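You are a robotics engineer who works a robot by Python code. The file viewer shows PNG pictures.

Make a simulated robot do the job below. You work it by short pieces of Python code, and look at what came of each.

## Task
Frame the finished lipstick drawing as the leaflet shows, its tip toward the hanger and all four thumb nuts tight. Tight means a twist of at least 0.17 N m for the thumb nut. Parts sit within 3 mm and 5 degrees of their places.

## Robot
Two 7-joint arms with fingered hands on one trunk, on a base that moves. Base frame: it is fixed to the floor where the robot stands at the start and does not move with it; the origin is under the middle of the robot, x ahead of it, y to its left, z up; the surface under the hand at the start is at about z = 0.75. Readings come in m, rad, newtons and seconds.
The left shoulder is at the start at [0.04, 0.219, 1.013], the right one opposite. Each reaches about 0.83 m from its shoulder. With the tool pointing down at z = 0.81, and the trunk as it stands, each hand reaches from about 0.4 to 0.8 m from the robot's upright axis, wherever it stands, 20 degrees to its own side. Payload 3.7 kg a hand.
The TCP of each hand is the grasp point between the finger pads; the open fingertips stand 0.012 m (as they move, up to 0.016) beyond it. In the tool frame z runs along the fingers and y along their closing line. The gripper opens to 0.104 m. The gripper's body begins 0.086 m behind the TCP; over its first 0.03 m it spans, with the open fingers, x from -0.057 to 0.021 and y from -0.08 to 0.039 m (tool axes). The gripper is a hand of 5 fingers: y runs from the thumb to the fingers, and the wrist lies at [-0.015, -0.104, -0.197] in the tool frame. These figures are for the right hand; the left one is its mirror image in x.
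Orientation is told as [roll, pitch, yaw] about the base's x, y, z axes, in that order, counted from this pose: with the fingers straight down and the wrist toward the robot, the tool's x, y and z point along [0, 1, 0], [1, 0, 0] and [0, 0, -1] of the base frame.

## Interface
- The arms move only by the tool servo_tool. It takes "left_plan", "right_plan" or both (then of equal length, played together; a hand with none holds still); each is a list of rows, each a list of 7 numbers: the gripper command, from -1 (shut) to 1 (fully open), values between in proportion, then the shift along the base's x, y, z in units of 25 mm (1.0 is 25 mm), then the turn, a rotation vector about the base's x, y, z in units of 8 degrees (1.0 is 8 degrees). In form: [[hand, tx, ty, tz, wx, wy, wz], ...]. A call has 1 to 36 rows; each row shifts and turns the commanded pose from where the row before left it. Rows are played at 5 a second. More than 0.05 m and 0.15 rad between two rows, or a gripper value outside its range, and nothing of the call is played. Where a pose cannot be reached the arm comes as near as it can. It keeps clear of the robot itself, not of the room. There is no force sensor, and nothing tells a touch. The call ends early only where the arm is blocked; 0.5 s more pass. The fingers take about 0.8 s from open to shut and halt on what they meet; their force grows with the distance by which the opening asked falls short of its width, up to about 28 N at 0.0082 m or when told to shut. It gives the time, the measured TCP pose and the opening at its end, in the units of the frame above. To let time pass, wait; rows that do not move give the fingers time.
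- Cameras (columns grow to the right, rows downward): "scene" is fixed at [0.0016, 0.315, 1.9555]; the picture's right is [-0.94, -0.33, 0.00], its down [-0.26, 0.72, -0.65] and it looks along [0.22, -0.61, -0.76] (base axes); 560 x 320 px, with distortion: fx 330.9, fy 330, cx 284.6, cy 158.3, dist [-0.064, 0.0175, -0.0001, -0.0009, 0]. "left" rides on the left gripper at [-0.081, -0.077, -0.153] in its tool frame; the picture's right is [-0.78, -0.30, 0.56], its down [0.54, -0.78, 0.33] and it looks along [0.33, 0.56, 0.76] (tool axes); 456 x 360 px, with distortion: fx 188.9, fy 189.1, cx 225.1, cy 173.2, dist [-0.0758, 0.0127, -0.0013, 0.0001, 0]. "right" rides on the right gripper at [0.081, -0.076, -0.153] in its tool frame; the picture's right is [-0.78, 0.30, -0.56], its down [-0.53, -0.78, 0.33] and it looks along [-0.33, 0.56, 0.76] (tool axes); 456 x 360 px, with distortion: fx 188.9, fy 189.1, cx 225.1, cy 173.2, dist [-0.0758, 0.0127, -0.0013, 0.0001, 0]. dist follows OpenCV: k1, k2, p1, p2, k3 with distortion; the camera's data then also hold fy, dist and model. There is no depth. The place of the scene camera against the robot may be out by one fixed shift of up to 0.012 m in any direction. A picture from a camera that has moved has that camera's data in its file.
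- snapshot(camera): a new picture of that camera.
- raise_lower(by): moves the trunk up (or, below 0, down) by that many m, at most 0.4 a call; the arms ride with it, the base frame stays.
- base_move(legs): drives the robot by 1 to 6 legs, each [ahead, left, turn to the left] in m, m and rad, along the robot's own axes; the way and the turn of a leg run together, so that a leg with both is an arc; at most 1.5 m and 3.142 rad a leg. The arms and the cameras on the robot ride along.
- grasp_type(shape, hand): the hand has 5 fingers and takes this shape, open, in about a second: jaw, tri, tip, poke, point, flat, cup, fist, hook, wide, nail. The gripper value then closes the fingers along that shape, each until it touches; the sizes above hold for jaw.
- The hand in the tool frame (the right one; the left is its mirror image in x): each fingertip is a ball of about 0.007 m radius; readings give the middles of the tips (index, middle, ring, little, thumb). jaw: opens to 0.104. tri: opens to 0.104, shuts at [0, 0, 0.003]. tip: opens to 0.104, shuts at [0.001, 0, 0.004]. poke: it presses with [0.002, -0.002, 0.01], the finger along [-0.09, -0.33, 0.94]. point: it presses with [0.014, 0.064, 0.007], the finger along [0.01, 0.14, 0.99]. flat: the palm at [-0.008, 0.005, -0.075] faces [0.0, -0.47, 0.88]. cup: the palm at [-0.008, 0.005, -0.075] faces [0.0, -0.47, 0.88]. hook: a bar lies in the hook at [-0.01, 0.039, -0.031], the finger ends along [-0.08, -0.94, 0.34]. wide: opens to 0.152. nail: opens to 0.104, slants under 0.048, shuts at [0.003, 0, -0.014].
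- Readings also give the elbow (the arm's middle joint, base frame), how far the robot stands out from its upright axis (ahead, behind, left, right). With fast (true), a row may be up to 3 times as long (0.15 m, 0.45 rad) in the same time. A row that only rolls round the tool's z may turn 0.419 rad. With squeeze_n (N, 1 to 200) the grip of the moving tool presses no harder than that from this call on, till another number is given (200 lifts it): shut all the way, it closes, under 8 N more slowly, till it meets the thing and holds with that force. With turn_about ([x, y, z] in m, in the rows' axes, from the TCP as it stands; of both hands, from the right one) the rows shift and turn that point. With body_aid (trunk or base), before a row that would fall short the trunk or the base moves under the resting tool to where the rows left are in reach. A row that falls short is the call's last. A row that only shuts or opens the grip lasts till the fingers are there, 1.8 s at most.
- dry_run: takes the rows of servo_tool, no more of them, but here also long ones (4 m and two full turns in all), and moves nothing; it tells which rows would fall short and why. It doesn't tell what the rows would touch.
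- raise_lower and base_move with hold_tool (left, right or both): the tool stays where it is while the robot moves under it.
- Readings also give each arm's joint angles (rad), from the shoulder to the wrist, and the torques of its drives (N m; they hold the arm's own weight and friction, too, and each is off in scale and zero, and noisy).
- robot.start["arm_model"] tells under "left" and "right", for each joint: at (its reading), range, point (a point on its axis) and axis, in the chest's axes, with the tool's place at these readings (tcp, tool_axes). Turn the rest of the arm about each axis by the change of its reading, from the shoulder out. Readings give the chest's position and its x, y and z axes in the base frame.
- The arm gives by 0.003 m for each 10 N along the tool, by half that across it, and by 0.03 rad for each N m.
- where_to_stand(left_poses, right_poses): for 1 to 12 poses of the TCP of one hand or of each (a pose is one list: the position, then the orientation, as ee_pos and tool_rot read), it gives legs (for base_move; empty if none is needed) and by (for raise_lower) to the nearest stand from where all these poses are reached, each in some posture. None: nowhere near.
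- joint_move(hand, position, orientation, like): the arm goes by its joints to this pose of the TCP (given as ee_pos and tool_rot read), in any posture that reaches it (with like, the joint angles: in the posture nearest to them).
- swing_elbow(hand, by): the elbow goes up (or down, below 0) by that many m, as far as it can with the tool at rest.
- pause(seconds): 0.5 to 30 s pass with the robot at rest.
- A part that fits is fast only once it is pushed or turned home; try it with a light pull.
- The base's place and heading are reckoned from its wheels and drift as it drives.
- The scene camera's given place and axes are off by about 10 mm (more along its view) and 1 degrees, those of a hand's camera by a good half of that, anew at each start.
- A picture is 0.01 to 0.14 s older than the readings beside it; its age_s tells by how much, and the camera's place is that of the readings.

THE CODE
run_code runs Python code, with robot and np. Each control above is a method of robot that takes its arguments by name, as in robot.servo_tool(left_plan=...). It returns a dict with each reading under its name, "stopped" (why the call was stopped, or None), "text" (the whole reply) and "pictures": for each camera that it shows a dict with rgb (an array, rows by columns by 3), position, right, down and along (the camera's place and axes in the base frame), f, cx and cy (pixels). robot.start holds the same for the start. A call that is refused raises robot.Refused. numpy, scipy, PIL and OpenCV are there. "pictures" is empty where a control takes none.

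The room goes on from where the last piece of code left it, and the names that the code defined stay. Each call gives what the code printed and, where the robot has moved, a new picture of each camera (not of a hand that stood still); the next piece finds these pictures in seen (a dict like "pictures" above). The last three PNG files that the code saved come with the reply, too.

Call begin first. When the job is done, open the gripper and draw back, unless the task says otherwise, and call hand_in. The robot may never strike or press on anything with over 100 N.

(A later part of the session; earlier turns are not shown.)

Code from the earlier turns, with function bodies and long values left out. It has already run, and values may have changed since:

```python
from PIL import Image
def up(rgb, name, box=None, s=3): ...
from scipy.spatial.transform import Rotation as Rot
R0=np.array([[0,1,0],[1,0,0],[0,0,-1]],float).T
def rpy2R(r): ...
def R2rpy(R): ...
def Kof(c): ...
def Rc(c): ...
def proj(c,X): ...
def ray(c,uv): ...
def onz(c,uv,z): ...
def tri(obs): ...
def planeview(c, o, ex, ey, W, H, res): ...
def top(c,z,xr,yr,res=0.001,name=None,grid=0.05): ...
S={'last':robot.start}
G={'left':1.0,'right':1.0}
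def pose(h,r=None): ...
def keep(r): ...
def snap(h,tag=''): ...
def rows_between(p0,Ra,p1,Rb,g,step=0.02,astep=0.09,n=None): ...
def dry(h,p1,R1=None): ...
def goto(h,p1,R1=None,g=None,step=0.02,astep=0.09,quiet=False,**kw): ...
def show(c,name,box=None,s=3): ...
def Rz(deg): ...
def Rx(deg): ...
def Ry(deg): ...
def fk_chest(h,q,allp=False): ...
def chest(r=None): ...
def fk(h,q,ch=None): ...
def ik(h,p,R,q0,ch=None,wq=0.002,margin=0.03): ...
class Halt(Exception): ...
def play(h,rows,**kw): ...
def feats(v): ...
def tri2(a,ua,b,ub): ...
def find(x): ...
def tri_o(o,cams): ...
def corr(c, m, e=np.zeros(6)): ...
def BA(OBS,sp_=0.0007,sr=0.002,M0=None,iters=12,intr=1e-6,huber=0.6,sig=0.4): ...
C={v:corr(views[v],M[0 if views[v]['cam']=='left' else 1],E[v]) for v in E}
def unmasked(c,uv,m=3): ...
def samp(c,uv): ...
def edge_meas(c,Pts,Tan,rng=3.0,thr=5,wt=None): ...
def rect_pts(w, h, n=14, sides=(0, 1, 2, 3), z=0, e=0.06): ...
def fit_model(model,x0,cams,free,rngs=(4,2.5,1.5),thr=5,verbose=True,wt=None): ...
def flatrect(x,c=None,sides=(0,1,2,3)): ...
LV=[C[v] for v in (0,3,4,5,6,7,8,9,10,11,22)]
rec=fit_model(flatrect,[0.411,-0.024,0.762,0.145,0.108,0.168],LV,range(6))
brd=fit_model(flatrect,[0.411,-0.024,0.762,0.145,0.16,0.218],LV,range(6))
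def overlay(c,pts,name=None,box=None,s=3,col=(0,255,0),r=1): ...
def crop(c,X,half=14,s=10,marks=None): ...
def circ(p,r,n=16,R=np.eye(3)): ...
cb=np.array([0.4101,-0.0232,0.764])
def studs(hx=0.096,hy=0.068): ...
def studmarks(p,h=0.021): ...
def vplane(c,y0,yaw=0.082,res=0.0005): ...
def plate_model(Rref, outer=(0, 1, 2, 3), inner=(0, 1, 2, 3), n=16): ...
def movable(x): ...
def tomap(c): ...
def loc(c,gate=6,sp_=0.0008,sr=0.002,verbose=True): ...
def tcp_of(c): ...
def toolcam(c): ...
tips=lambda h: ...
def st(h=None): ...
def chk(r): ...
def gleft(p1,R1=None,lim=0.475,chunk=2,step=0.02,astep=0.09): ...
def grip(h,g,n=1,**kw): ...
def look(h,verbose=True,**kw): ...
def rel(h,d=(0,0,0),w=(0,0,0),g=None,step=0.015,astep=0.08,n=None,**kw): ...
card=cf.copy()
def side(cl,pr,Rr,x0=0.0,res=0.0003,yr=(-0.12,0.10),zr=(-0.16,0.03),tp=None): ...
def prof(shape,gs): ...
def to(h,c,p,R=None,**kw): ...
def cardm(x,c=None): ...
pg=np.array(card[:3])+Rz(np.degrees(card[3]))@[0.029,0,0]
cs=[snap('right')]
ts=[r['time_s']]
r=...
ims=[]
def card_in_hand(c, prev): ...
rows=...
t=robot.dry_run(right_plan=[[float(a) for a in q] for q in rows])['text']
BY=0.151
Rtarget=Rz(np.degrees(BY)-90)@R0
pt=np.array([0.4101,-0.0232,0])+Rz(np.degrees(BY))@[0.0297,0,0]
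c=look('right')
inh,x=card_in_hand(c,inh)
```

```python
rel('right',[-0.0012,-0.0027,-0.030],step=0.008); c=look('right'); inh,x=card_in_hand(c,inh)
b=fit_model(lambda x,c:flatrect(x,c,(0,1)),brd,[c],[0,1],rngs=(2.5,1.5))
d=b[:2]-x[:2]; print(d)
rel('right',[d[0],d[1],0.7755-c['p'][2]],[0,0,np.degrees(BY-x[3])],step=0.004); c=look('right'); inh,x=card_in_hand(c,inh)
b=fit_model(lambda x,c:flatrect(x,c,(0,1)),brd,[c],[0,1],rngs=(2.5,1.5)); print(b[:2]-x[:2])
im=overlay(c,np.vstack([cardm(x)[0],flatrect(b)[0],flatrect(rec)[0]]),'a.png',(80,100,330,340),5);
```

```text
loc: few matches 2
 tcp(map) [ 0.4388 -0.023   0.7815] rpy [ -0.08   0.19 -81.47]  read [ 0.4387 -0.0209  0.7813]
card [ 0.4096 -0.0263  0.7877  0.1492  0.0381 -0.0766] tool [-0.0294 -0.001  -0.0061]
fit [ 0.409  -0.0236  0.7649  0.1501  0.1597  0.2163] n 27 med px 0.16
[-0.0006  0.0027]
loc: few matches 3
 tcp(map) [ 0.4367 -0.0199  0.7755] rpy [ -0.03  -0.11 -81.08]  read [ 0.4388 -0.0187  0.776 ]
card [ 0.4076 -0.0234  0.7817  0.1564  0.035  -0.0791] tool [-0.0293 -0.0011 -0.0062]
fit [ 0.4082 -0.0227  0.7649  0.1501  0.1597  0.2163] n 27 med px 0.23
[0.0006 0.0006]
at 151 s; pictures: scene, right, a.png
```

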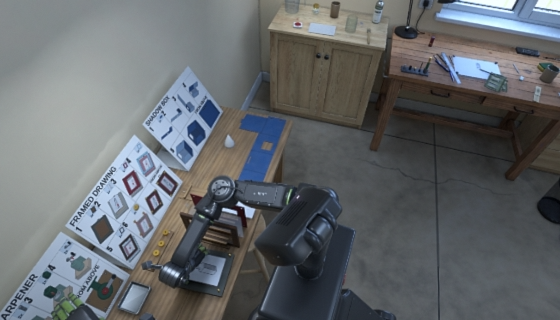

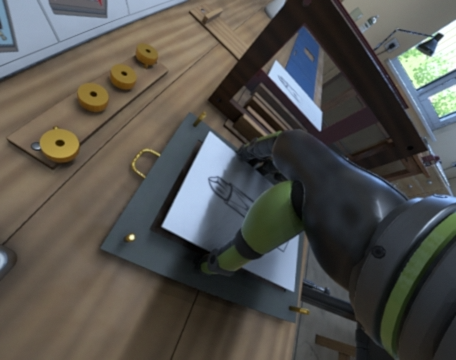

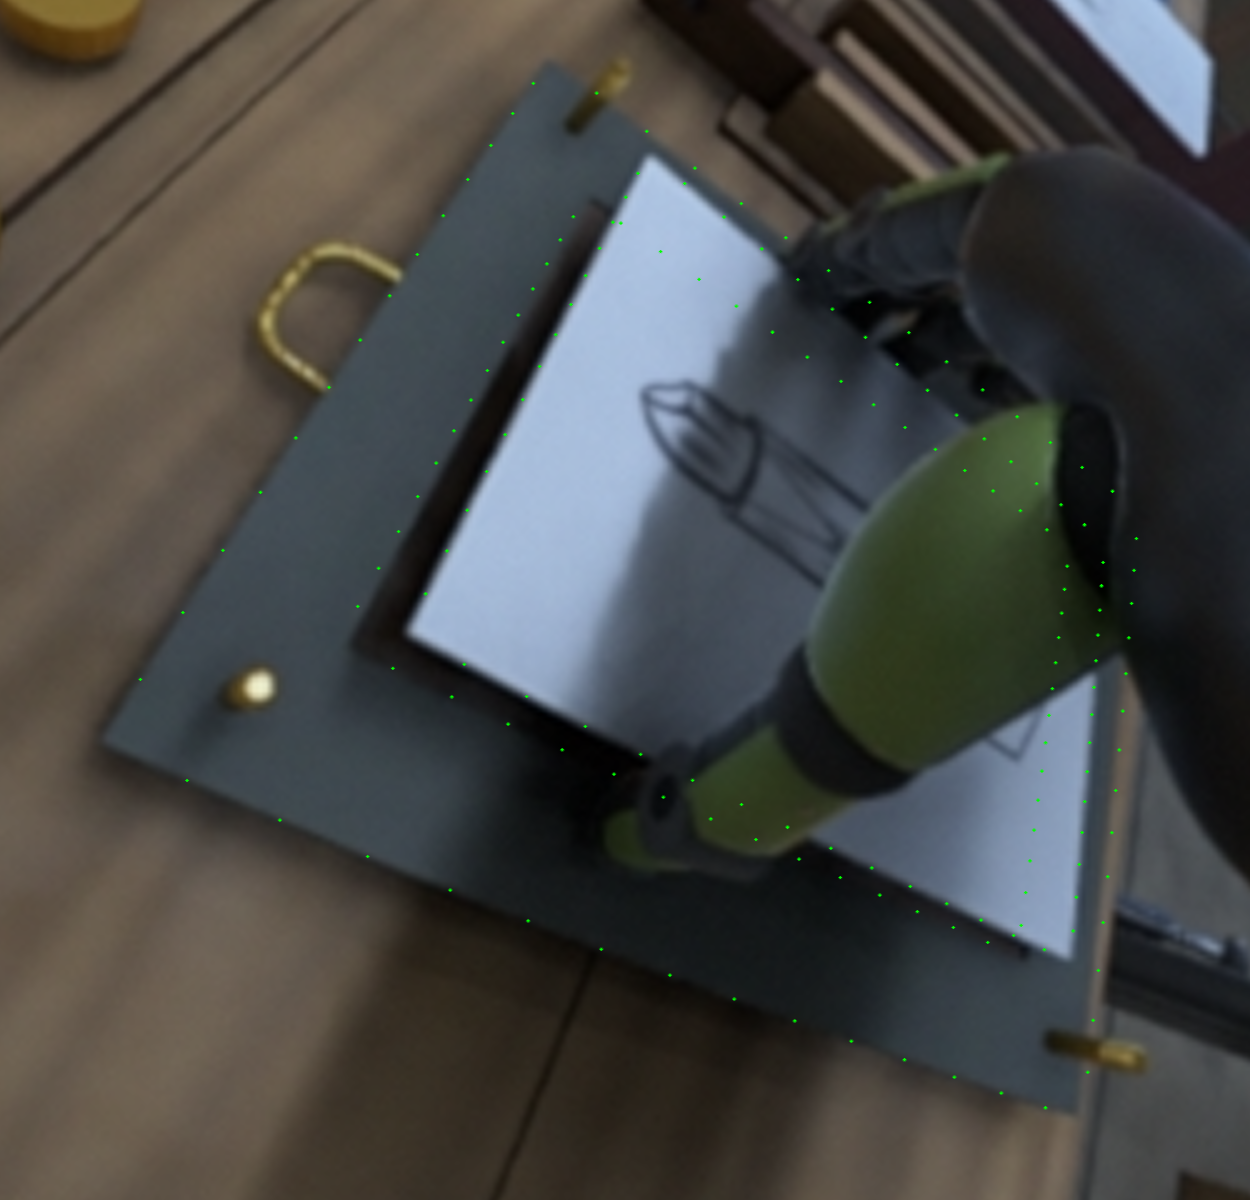

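```python
rel('right',[0.0005,0.0004,-0.0005],[0,0,-0.2])
r=grip('right',0.2,5,squeeze_n=3); c=look('right',False); inh,x=card_in_hand(c,inh)
b=fit_model(lambda x,c:flatrect(x,c,(0,1)),brd,[c],[0,1],rngs=(2.5,1.5)); print(b[:2]-x[:2])
r=grip('right',0.6,2); print(r['right_opening'])
rel('right',[0,0,0.06]); c=look('right')
x=fit_model(flatrect,[0.41,-0.023,0.7635,0.151,0.1054,0.1655],[c],[0,1,3],thr=12)
b=fit_model(lambda x,c:flatrect(x,c,(0,1)),brd,[c],[0,1,3],rngs=(2.5,1.5)); print(b[:2]-x[:2])
show(c,'a.png',(80,100,330,340),5)
```

```text
card [ 0.408  -0.0243  0.7813  0.1492  0.0129 -0.0451] tool [-0.0294 -0.0004 -0.0056]
fit [ 0.4083 -0.0237  0.7649  0.1501  0.1597  0.2163] n 28 med px 0.24
[0.0003 0.0006]
0.1223
loc 61 inl 14 / 22 med 0.53 e [ 0.7  0.6  0.4  0.8 -1.3  0.4]
 tcp(map) [ 0.4382 -0.0198  0.8336] rpy [ -0.05  -0.05 -81.54]  read [ 0.4381 -0.0193  0.8336]
fit [ 0.4106 -0.0231  0.7635  0.1578  0.1054  0.1655] n 37 med px 0.19
fit [ 0.4096 -0.0225  0.7649  0.1494  0.1597  0.2163] n 28 med px 0.17
[-0.001   0.0006]
at 155 s; pictures: scene, right, a.png
```

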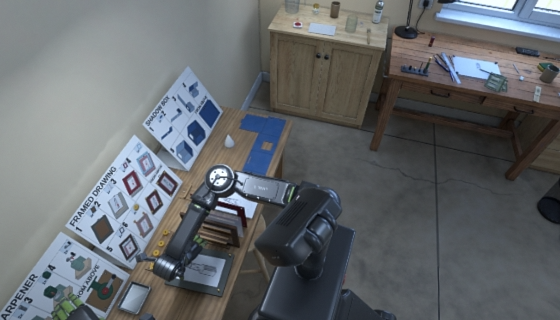

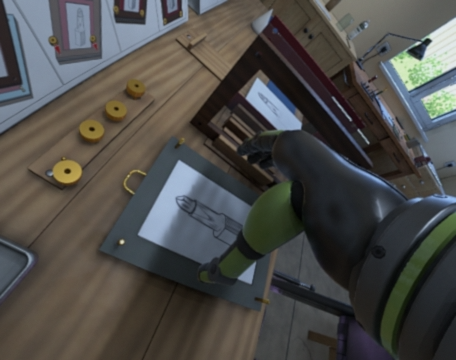

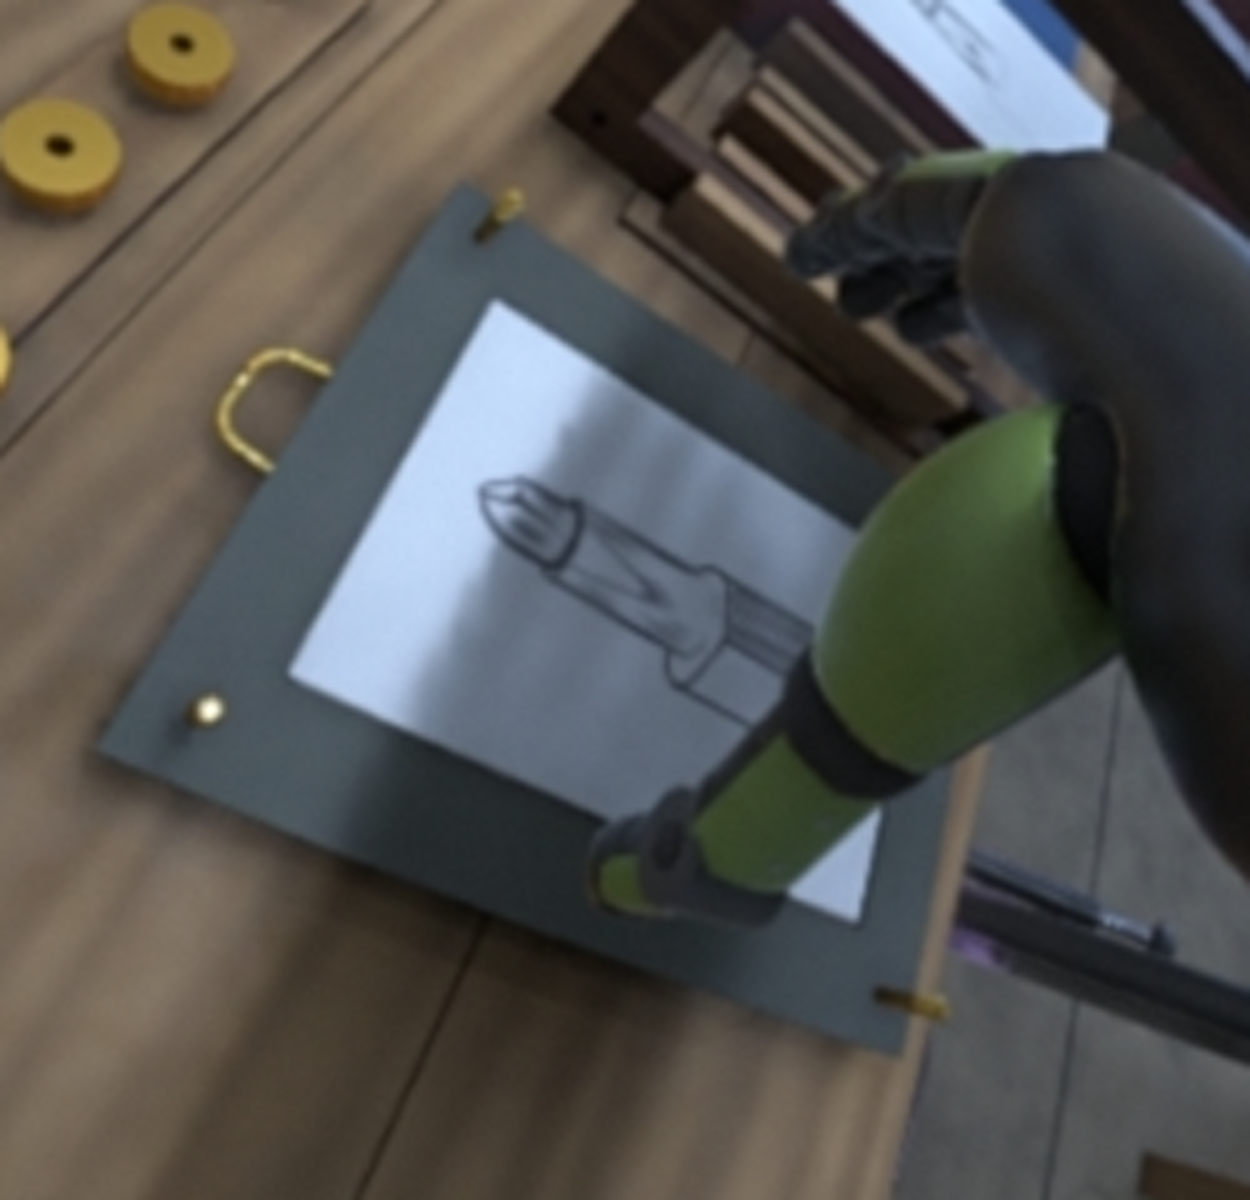

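```python
cv_=[c]
chk(robot.grasp_type(shape='jaw',hand='right')); G['right']=1
for p,R in (([0.40,0.0,0.83],Rz(-90)@R0),([0.38,0.02,0.83],Rz(-60)@R0),([0.45,0.0,0.83],Rz(-120)@R0)):
    t=dry('right',p,R); print(t.split('\n')[0])
    if t.startswith('every'): goto('right',p,R,quiet=True); cv_.append(look('right'))
goto('right',[0.45,0.0,1.0],Rz(-120)@R0,quiet=True); cv_.append(look('right'))
goto('right',[0.45,-0.25,1.02],Rz(-120)@R0,quiet=True); st()
Image.fromarray(np.hstack([top(c,0.764,(0.29,0.53),(-0.125,0.08),0.0004,grid=0) for c in cv_[1:4]])).save('a.png')
```

```text
every row is in reach
loc: few matches 2
 tcp(map) [ 0.3984 -0.0013  0.8308] rpy [  0.24  -0.2  -90.08]  read [0.4003 0.0007 0.8311]
every row is in reach
loc 63 inl 15 / 24 med 0.56 e [ 0.8  1.4  1.   0.7 -2.8  1.5]
 tcp(map) [0.3799 0.02   0.8308] rpy [ -0.22   0.03 -59.69]  read [0.3799 0.0203 0.8313]
every row is in reach
loc: few matches 0
 tcp(map) [ 0.4486 -0.0013  0.8287] rpy [   0.22   -0.04 -120.07]  read [0.4503 0.0007 0.8291]
loc 65 inl 25 / 34 med 0.65 e [ 0.4 -1.3  0.4 -2.7 -1.5 -2.9]
 tcp(map) [ 0.4495 -0.0008  0.9994] rpy [   0.23    0.03 -120.01]  read [0.4495 0.0007 0.9988]
left [0.5408, 0.2694, 1.0392] [  0.2 -39.9 -15.3] open 0.1036 elbow [0.1866, 0.3781, 0.8784] q [0.487, 0.522, 0.138, 2.155, 0.73, -1.264, 0.042]
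right [0.4508, -0.2531, 1.0199] [  -0.2    0.3 -119.9] open 0.0992 elbow [0.2775, -0.349, 1.2815] q [2.241, 0.468, -2.243, 1.546, -1.114, 1.93, -0.269]
out [0.602, 0.374, 0.449, 0.426] base [0.0008, 0.0026, -0.005] chest [0.0028, -0.0004, 1.1123] t 167.2
at 167 s; pictures: scene, right, a.png
```

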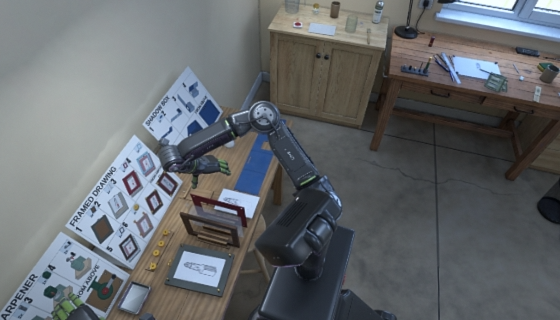

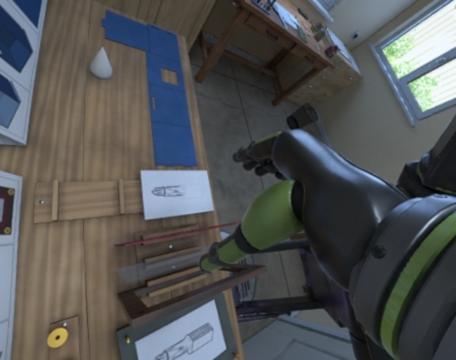

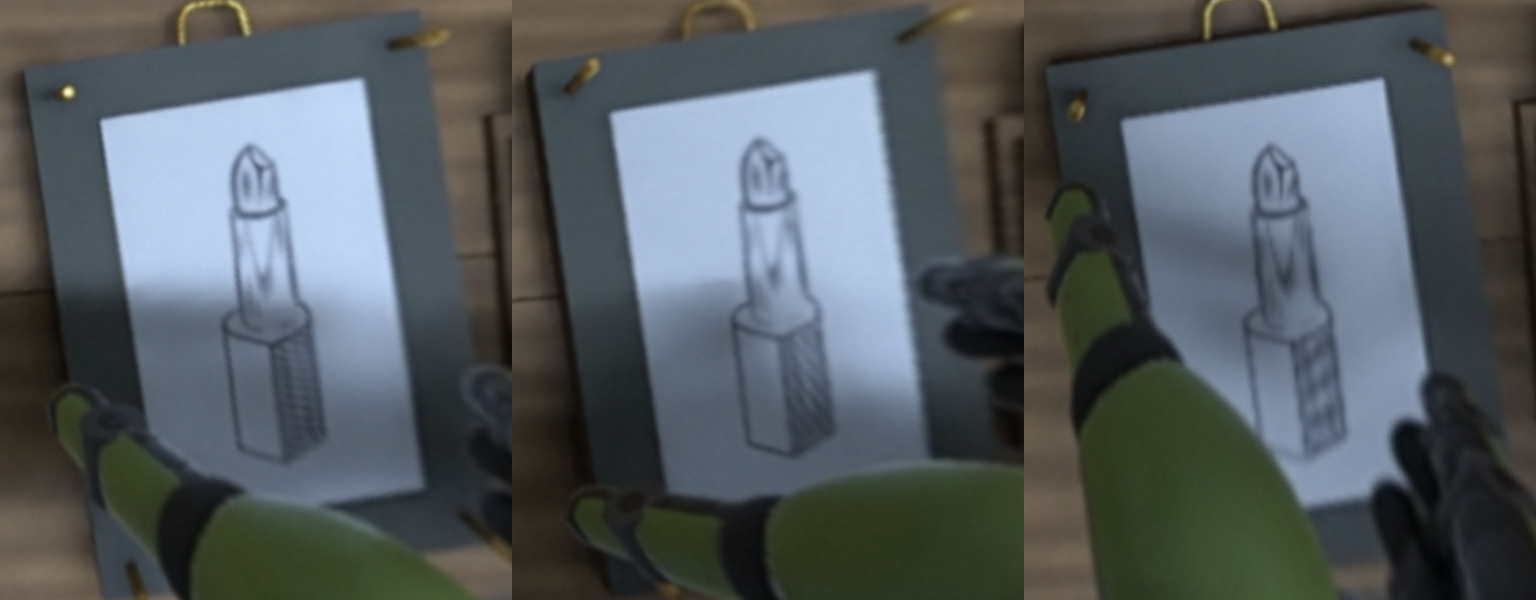

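```python
gleft([0.50,0.11,1.0],Rz(-10)@Ry(-25)@R0)
chk(robot.swing_elbow(hand='left',by=0.12)); st('left')
lv=[]
gleft([0.46,0.08,0.90],Ry(-10)@R0); lv.append(look('left'))
gleft([0.44,0.07,0.82],R0); lv.append(look('left'))
gleft([0.41,0.07,0.82],Rz(-40)@Ry(-10)@R0); lv.append(look('left'))
show(lv[1],'a.png',(200,40,456,360),4);show(lv[2],'b.png',(200,40,456,360),4)
```

```text
left [0.4984, 0.1109, 0.9988] [  0.2 -24.8 -10.4] open 0.1036 elbow [0.2456, 0.2888, 0.882] q [0.677, 0.243, -0.396, 2.281, 0.199, -1.747, 0.415]
out [0.567, 0.374, 0.354, 0.427] base [0.0008, 0.0026, -0.005] chest [0.0031, -0.001, 1.1122] t 172.9
left [0.4985, 0.1112, 0.9988] [  0.2 -24.9 -10.3] open 0.1036 elbow [0.2677, 0.4118, 1.0015] q [1.07, 0.705, -0.913, 2.281, 0.475, -1.539, 1.002]
out [0.567, 0.374, 0.488, 0.426] base [0.0008, 0.0026, -0.005] chest [0.003, -0.0004, 1.112] t 174.2
left [0.4606, 0.0785, 0.8996] [ -0.2 -10.3   0.6] open 0.1036 elbow [0.2781, 0.3611, 0.9634] q [0.963, 0.518, -1.073, 2.217, 0.372, -1.803, 1.208]
out [0.549, 0.372, 0.433, 0.427] base [0.0008, 0.0026, -0.005] chest [0.0019, -0.001, 1.1156] t 176.8
loc 66 inl 329 / 346 med 0.17 e [-0.   1.1 -0.6  0.6  0.5  0.2]
 tcp(map) [0.4592 0.0784 0.9001] rpy [ -0.27 -10.14   0.5 ]  read [0.4606 0.0785 0.8996]
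left [0.4396, 0.0703, 0.8204] [-0.1  0.2 -0.5] open 0.1036 elbow [0.2628, 0.3574, 0.9329] q [0.85, 0.51, -1.126, 2.108, 0.407, -1.709, 1.208]
out [0.55, 0.371, 0.429, 0.427] base [0.0008, 0.0026, -0.005] chest [0.0021, -0.0009, 1.116] t 179.0
loc 67 inl 301 / 322 med 0.18 e [ 0.  -0.1  0.   2.8 -0.3  0.3]
 tcp(map) [0.4396 0.0706 0.8206] rpy [-0.13  0.24 -0.51]  read [0.4396 0.0703 0.8204]
left stands out 0.47859999999999997 -> elbow down
left stands out 0.4936 -> elbow down
left [0.4093, 0.0711, 0.821] [ -0.1 -10.3 -39.5] open 0.1036 elbow [0.1402, 0.3564, 0.8467] q [0.295, 0.487, -0.532, 2.248, 0.552, -1.335, 0.159]
out [0.549, 0.372, 0.432, 0.427] base [0.0008, 0.0026, -0.005] chest [0.0022, -0.0015, 1.1173] t 184.3
loc 68 inl 240 / 274 med 0.32 e [ 0.5  0.2 -0.4 -1.8  0.2  0.1]
 tcp(map) [0.4092 0.0718 0.8207] rpy [ -0.17 -10.28 -39.64]  read [0.4093 0.0711 0.821 ]
at 184 s; pictures: scene, left, a.png, b.png
```

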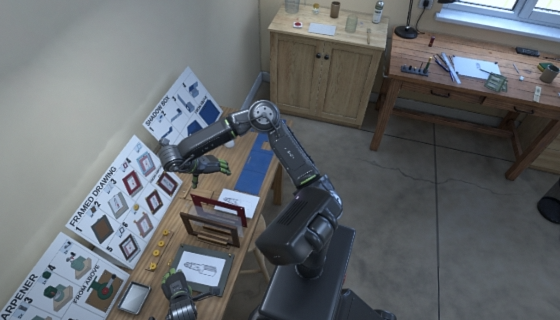

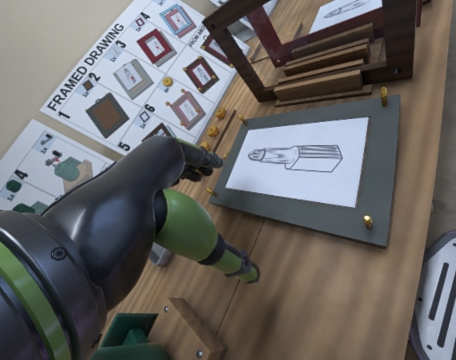

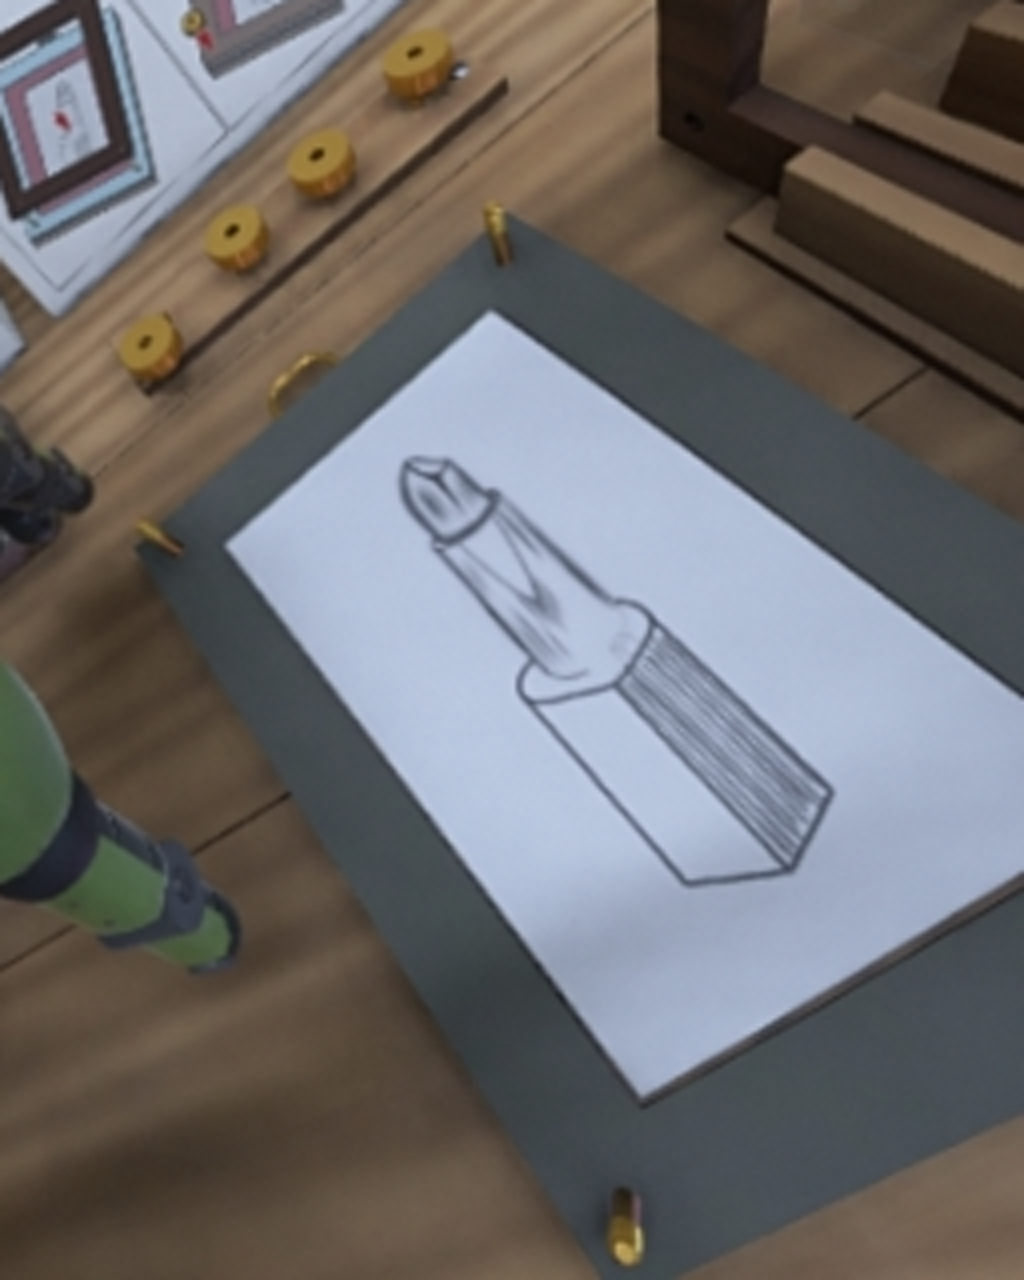

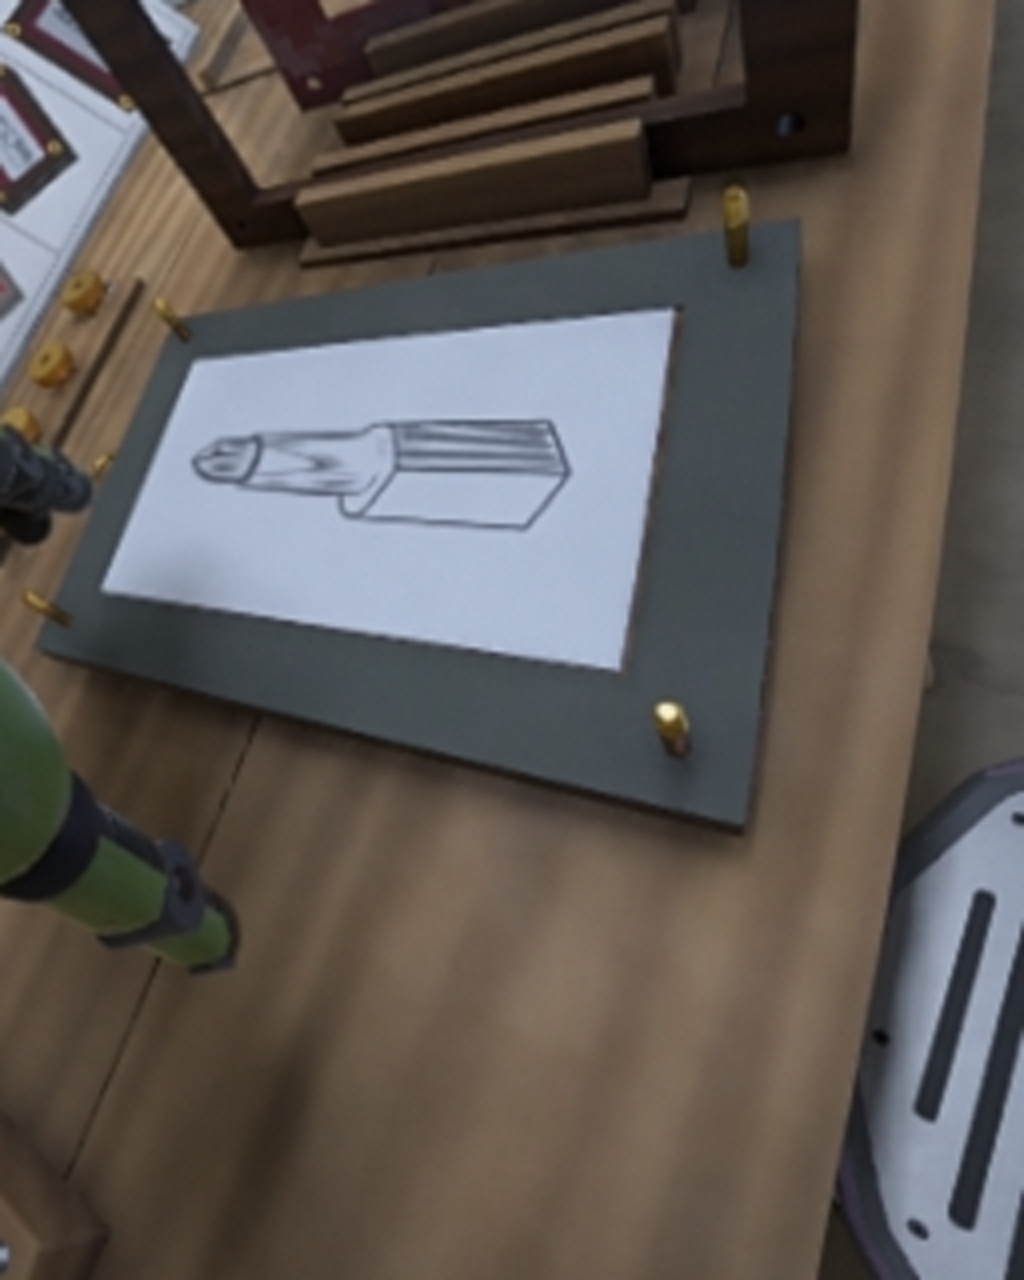

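```python
def rect6(w=None,h=None,sides=(0,1,2,3),n=20):
    def m(x,c=None):
        P_,T=rect_pts(x[6],x[7],n,sides); R=Rot.from_rotvec([x[4],x[5],0]).as_matrix()@Rot.from_euler('z',x[3]).as_matrix()
        return P_@R.T+x[:3],T@R.T
    return m
def corners(x):
    R=Rot.from_rotvec([x[4],x[5],0]).as_matrix()@Rot.from_euler('z',x[3]).as_matrix()
    return np.array([[a*x[7]/2,b*x[6]/2,0] for a,b in ((1,1),(1,-1),(-1,1),(-1,-1))])@R.T+x[:3]
xc=fit_model(rect6(),[0.411,-0.023,0.764,0.155,0,0,0.1054,0.1655],lv,range(8),thr=15,rngs=(3,1.5,1.5))
print(corners(xc))
xb=fit_model(rect6(),[0.4101,-0.0232,0.7645,0.151,0,0,0.16,0.216],lv+LV,range(8),thr=4,rngs=(2,1.5,1.2))
print(corners(xb))
xb2=fit_model(rect6(),[0.4101,-0.0232,0.7645,0.151,0,0,0.16,0.216],lv,[0,1,2,3,4,5],thr=4,rngs=(2,1.5,1.2))
xr=fit_model(rect6(),[0.4101,-0.0232,0.7635,0.151,0,0,0.107,0.167],LV,range(8),thr=4,rngs=(2,1.5,1.2))
print(corners(xr))
def bview(c,z,res=0.0002,xr=(-0.115,0.115),yr=(-0.09,0.09),cen=None):
    Rb=Rz(np.degrees(BY)); o=np.array([*(cb[:2] if cen is None else cen),z])+Rb@[xr[1],yr[1],0]
    return planeview(c,o,-Rb[:,1],-Rb[:,0],int((yr[1]-yr[0])/res),int((xr[1]-xr[0])/res),res).copy()
a=np.hstack([bview(c,0.7645,0.0002,(0.06,0.11),(-0.085,0.085)) for c in (C[4],lv[1])])
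b=np.hstack([bview(c,0.7645,0.0002,(-0.11,-0.06),(-0.085,0.085)) for c in (C[4],lv[1])])
a2=np.hstack([bview(c,0.7645,0.0002,(0.06,0.11),(-0.085,0.085)) for c in (C[9],lv[2])])
b2=np.hstack([bview(c,0.7645,0.0002,(-0.11,-0.06),(-0.085,0.085)) for c in (C[9],lv[2])])
Image.fromarray(np.vstack([a,b,a2,b2])).save('a.png')
```

```text
fit [ 0.411  -0.0231  0.7649  0.1558  0.0002 -0.0158  0.1054  0.1658] n 218 med px 0.11
[[ 0.4847  0.0418  0.7661]
 [ 0.5011 -0.0623  0.7663]
 [ 0.3209  0.0161  0.7635]
 [ 0.3373 -0.0881  0.7637]]
fit [ 0.41   -0.0232  0.7642  0.1496 -0.0038 -0.0035  0.1599  0.2167] n 715 med px 0.18
[[ 0.5052  0.072   0.7642]
 [ 0.529  -0.0861  0.7649]
 [ 0.291   0.0397  0.7636]
 [ 0.3148 -0.1184  0.7643]]
fit [ 0.4096 -0.0232  0.7644  0.1503 -0.0034 -0.0076  0.16    0.216 ] n 180 med px 0.17
fit [ 0.4102 -0.0231  0.7629  0.1513 -0.0013  0.0079  0.1066  0.1668] n 566 med px 0.15
[[ 0.4846  0.0421  0.7623]
 [ 0.5007 -0.0632  0.7623]
 [ 0.3197  0.0169  0.7636]
 [ 0.3358 -0.0884  0.7636]]
at 184 s; pictures: a.png
```

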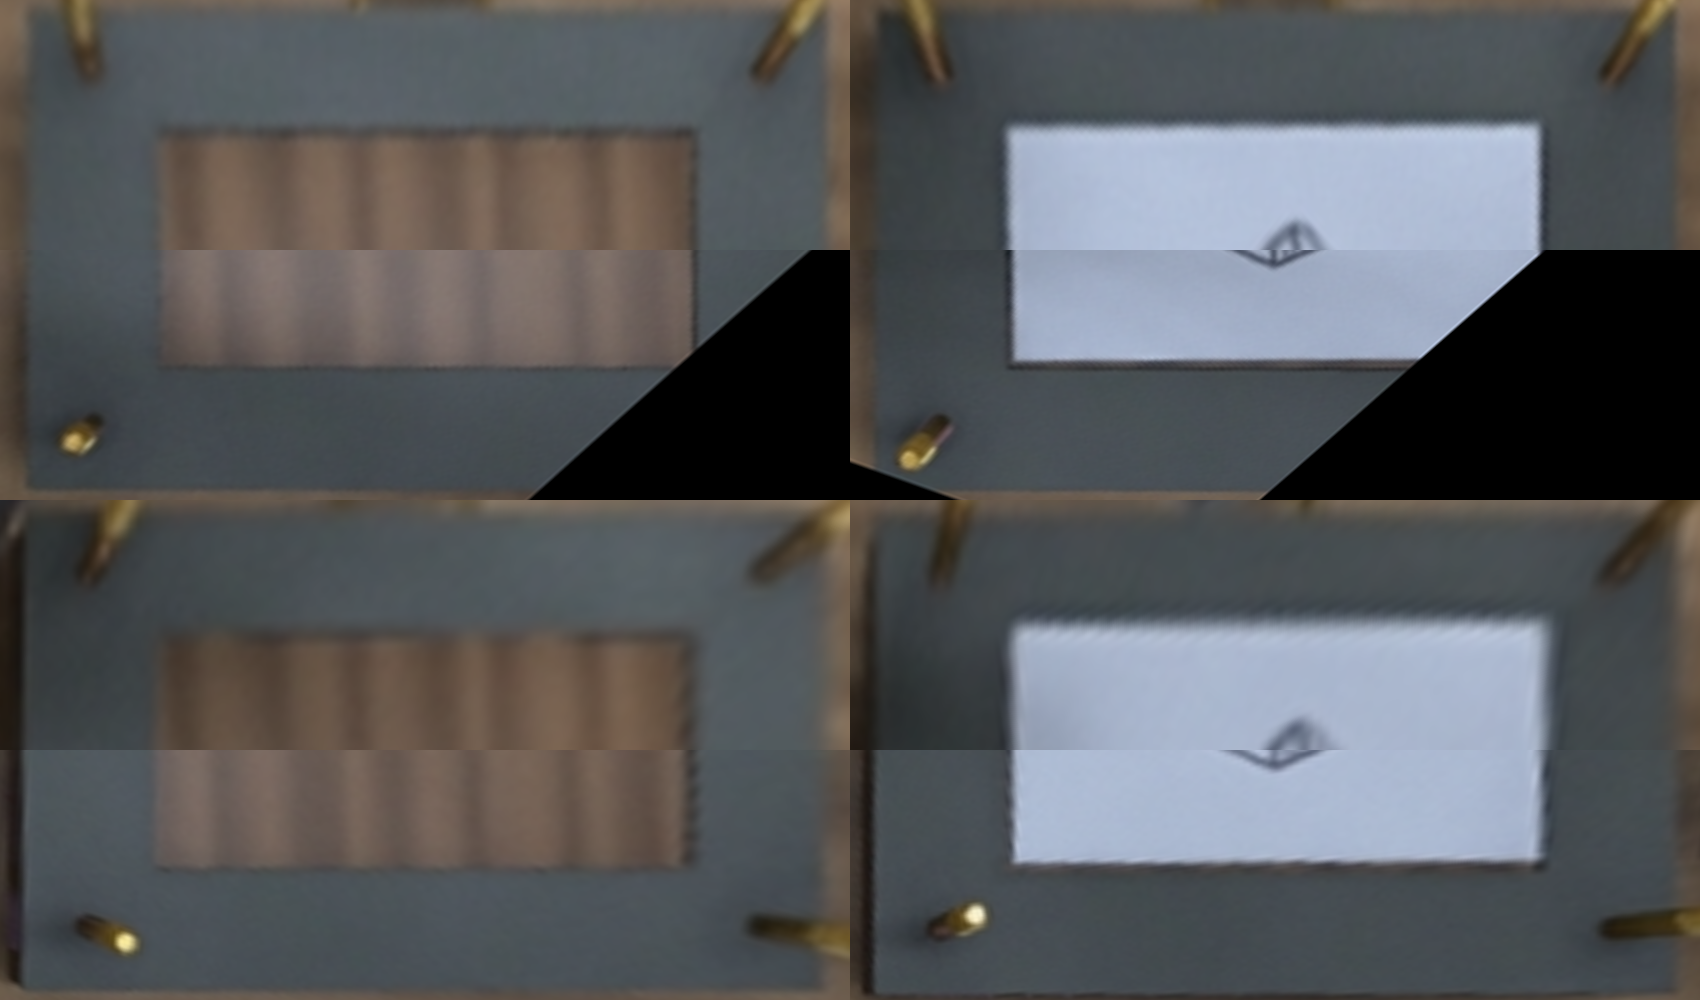

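```python
Rb=Rz(np.degrees(BY)); cb=np.array([0.4101,-0.0232,0.7643])
Rp=Rz(-22)@R0
gleft([0.47,0.0,0.85],Rp)
chk(robot.grasp_type(shape='poke',hand='left')); print(S['last']['left_fingertips'],S['last']['left_opening'])
tp=tips('left')[0]
spot=cb+Rb@[0.071,0,0]
c=look('left')
to('left',c,spot+[0,0,0.007+0.012]-Rp@tp,Rp); c=look('left'); print(c['p']+c['R']@tips('left')[0]); st('left')
overlay(c,np.vstack([circ(spot,0.003),c['p']+c['R']@tips('left')[0]]),'a.png');
```

```text
left [0.4705, 0.0, 0.8486] [  0.1   0.5 -22.4] open 0.1036 elbow [0.2487, 0.2572, 0.8796] q [0.675, 0.162, -0.749, 1.92, 0.333, -1.691, 0.511]
out [0.55, 0.371, 0.324, 0.428] base [0.0008, 0.0026, -0.005] chest [0.0023, -0.0022, 1.1163] t 186.9
[[-0.0004, 0.007, 0.0046], [0.0089, -0.0031, -0.045], [0.0247, -0.0071, -0.0495], [0.0394, -0.0094, -0.0553], [-0.0098, 0.0017, -0.0384]] 0.0
loc 69 inl 205 / 227 med 0.28 e [-0.3  0.2 -0.6  0.6  0.2  0.1]
 tcp(map) [0.4705 0.0002 0.8485] rpy [ -0.02   0.29 -22.46]  read [0.4705 0.0001 0.8486]
loc 70 inl 170 / 200 med 0.35 e [ 1.1  0.  -0.2  0.1 -0.9 -0.7]
 tcp(map) [ 0.4735 -0.0089  0.7879] rpy [  0.06  -0.14 -21.98]  read [ 0.4736 -0.0086  0.7882]
[ 0.4717 -0.0111  0.785 ]
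left [0.4736, -0.0086, 0.7882] [  0.1  -0.2 -21.9] open 0.0 elbow [0.2329, 0.2686, 0.8684] q [0.616, 0.206, -0.857, 1.831, 0.279, -1.499, 0.572]
out [0.55, 0.371, 0.336, 0.428] base [0.0008, 0.0026, -0.005] chest [0.0023, -0.0022, 1.117] t 190.0
at 190 s; pictures: scene, left, a.png
```

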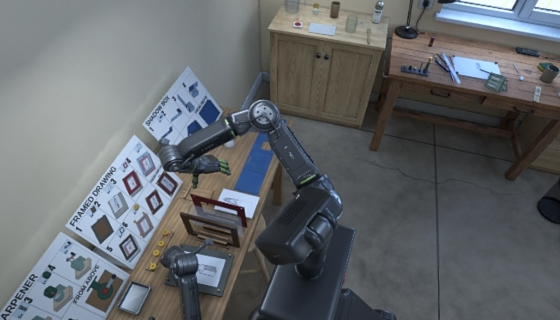

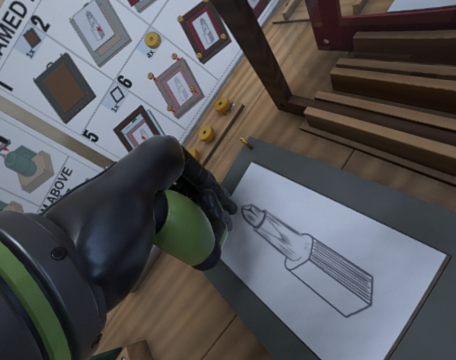

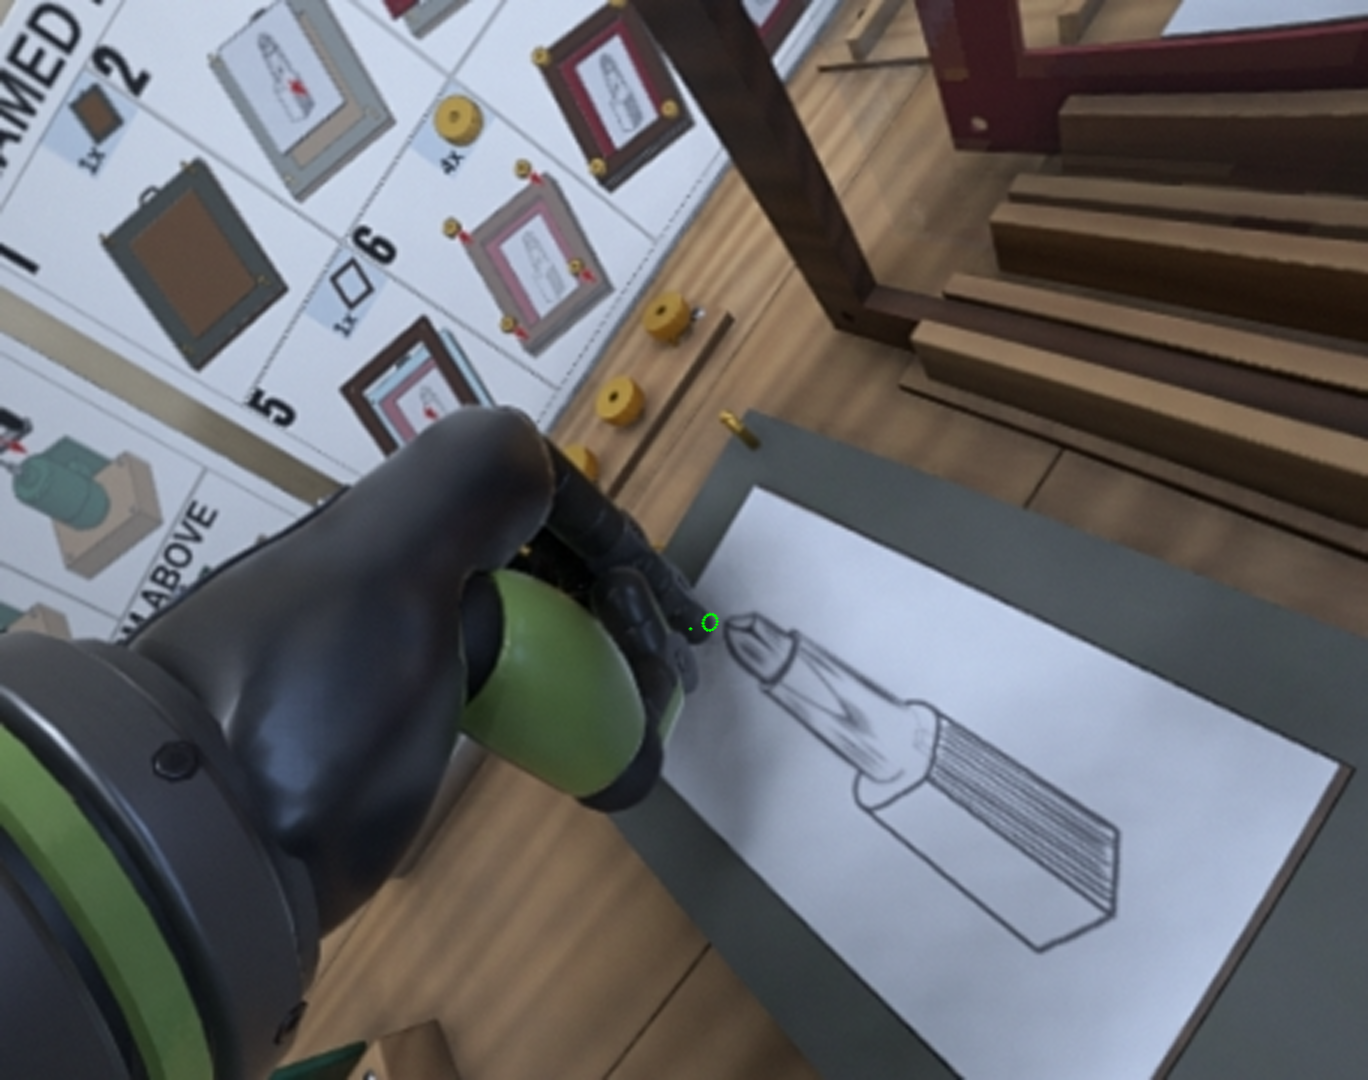

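```python
tp=tips('left')[0]; print(tp)
def cardfit(cs): 
    x=fit_model(rect6(),xc,cs,range(6),thr=15,rngs=(3,1.5,1.5)); print(corners(x)[:,2], 'offset',Rb.T@(x[:3]-cb)); return x
cardfit([c])
to('left',c,spot+[0,0,0.0017+0.007+0.002]-c['R']@tp,step=0.005); c=look('left'); print(c['p']+c['R']@tips('left')[0],tips('left')[0])
rel('left',[0,0,-0.003],step=0.0015); c=look('left'); print(c['p']+c['R']@tips('left')[0],tips('left')[0]); cardfit([c])
rel('left',Rb@[-0.0025,0,0],step=0.001); c=look('left'); print(c['p']+c['R']@tips('left')[0],tips('left')[0]); cardfit([c])
show(c,'a.png',(200,120,456,360),4)
```

```text
[-0.0027 -0.0008  0.0029]
fit [ 0.4109 -0.0227  0.7652  0.1547  0.002  -0.0127  0.1054  0.1658] n 52 med px 0.04
[0.7663 0.7663 0.7642 0.7641] offset [0.0009 0.0004 0.0009]
loc 71 inl 134 / 167 med 0.34 e [-0.4  0.1  0.7 -0.2 -2.6 -0.4]
 tcp(map) [ 0.4822 -0.0109  0.7786] rpy [  0.09  -0.21 -22.  ]  read [ 0.4825 -0.0122  0.779 ]
[ 0.4807 -0.0127  0.7755] [-0.0023 -0.0007  0.0031]
loc 72 inl 138 / 157 med 0.36 e [-0.2  0.3  0.1 -1.4 -1.   0. ]
 tcp(map) [ 0.4828 -0.0111  0.7768] rpy [  0.07  -0.38 -21.99]  read [ 0.4821 -0.0098  0.7768]
[ 0.4793 -0.0135  0.7748] [-0.0036 -0.0024  0.002 ]
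fit [ 0.4113 -0.0226  0.7647  0.1547  0.0001 -0.0138  0.1054  0.1658] n 45 med px 0.04
[0.7657 0.766  0.7635 0.7637] offset [0.0013 0.0004 0.0004]
loc 73 inl 151 / 174 med 0.33 e [-0.8  0.7  0.3  0.1 -1.5  0.5]
 tcp(map) [ 0.4805 -0.0118  0.7757] rpy [  0.09  -0.24 -21.9 ]  read [ 0.4801 -0.0112  0.7756]
[ 0.4785 -0.014   0.7735] [-0.0028 -0.0011  0.0022]
fit [ 0.4112 -0.0231  0.764   0.1546 -0.0006  0.0004  0.1054  0.1658] n 46 med px 0.03
[0.7639 0.764  0.764  0.7641] offset [ 0.0011 -0.0001 -0.0003]
at 193 s; pictures: scene, left, a.png
```

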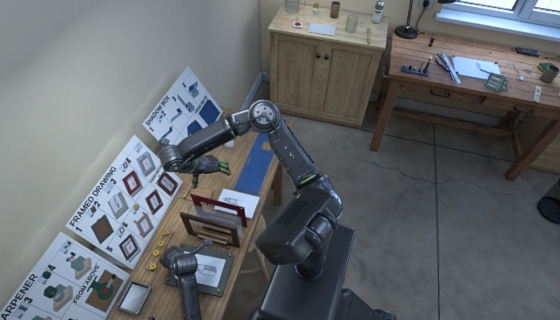

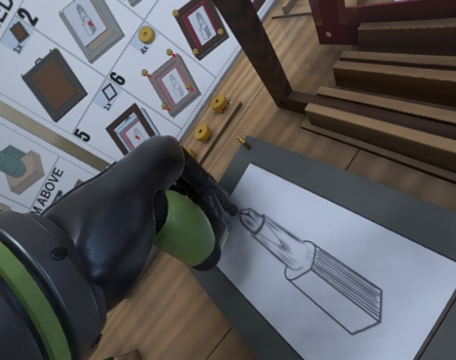

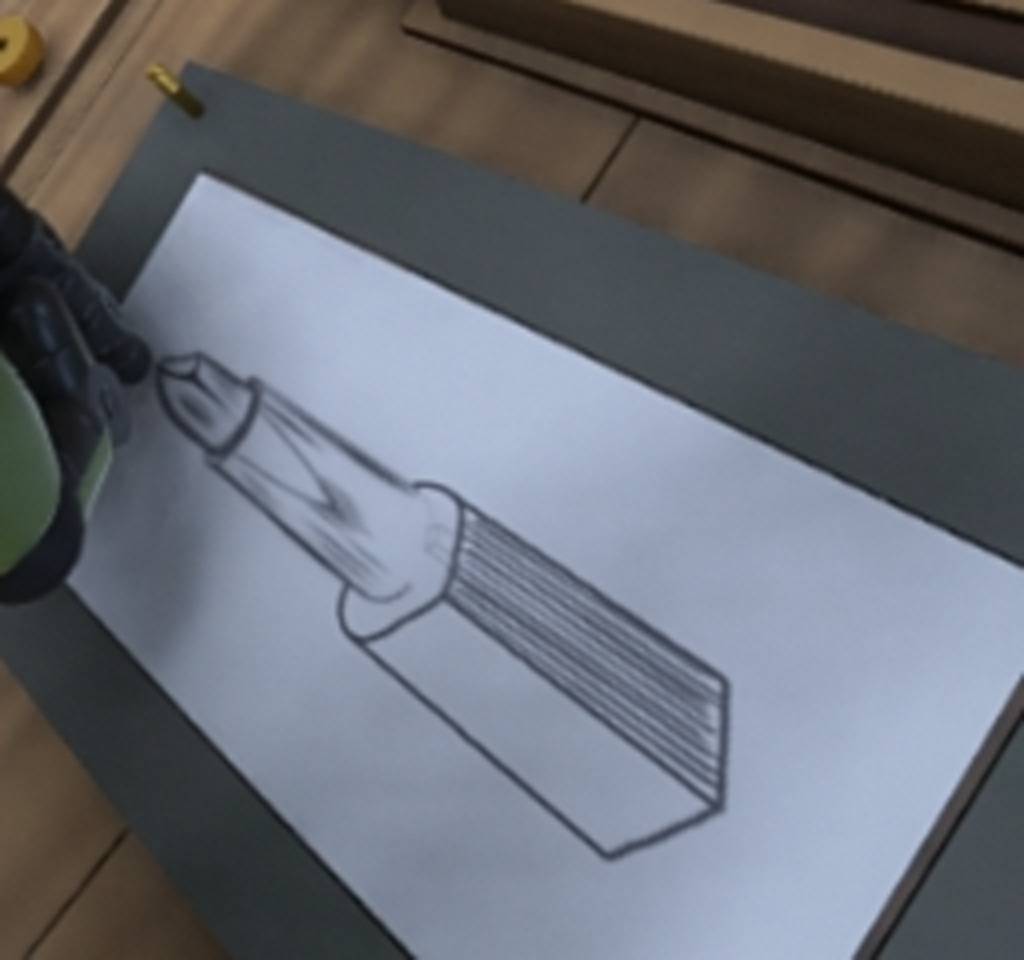

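```python
rel('left',[0,0,0.03],step=0.01); c=look('left'); xc=cardfit([c])
gleft([0.42,0.05,0.88],Rz(-22)@R0)
chk(robot.grasp_type(shape='jaw',hand='left')); G['left']=1
rv=[]
gleft([0.40,0.02,0.90],Rz(-35)@Ry(-30)@R0); rv.append(look('left'))
gleft([0.40,-0.03,0.97],Rz(-35)@Ry(-25)@R0); rv.append(look('left'))
show(rv[0],'a.png',(180,0,456,280),4);show(rv[1],'b.png',(180,0,456,360),4)
```

```text
loc 74 inl 167 / 194 med 0.36 e [-0.5 -0.3 -0.4  1.2 -0.5 -1.4]
 tcp(map) [ 0.4805 -0.0116  0.8046] rpy [  0.06  -0.21 -22.  ]  read [ 0.4795 -0.0123  0.8047]
fit [ 0.4111 -0.0227  0.7641  0.1538 -0.0003  0.0004  0.1054  0.1658] n 58 med px 0.04
[0.764  0.764  0.7641 0.7641] offset [ 0.0011  0.0004 -0.0002]
left [0.4215, 0.0515, 0.881] [  0.2  -0.2 -21.9] open 0.0 elbow [0.2427, 0.3065, 0.8853] q [0.665, 0.328, -0.709, 2.208, 0.461, -1.831, 0.604]
out [0.549, 0.372, 0.38, 0.427] base [0.0008, 0.0026, -0.005] chest [0.0015, -0.001, 1.1167] t 196.0
left [0.3985, 0.0202, 0.9016] [ -0.1 -29.9 -35.2] open 0.0972 elbow [0.1528, 0.3647, 0.8553] q [0.353, 0.517, -0.728, 2.45, 0.213, -1.18, 0.504]
out [0.55, 0.372, 0.439, 0.427] base [0.0008, 0.0026, -0.005] chest [0.0011, -0.0009, 1.1167] t 200.8
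loc 75 inl 133 / 147 med 0.27 e [-0.3 -0.3 -0.2 -1.1  0.9  0.5]
 tcp(map) [0.399  0.0205 0.9004] rpy [ -0.27 -29.79 -35.16]  read [0.3985 0.0202 0.9016]
left [0.4003, -0.031, 0.9685] [ -0.3 -25.2 -34.6] open 0.0971 elbow [0.2443, 0.2736, 0.8799] q [0.67, 0.216, -0.778, 2.398, 0.284, -1.627, 0.545]
out [0.55, 0.372, 0.35, 0.427] base [0.0008, 0.0026, -0.005] chest [0.0019, -0.0002, 1.1157] t 204.6
loc 76 inl 141 / 153 med 0.25 e [-0.5 -0.5 -0.7  0.9  2.3 -0. ]
 tcp(map) [ 0.4007 -0.0309  0.9683] rpy [ -0.4  -25.09 -34.6 ]  read [ 0.4003 -0.031   0.9685]
at 205 s; pictures: scene, left, a.png, b.png
```

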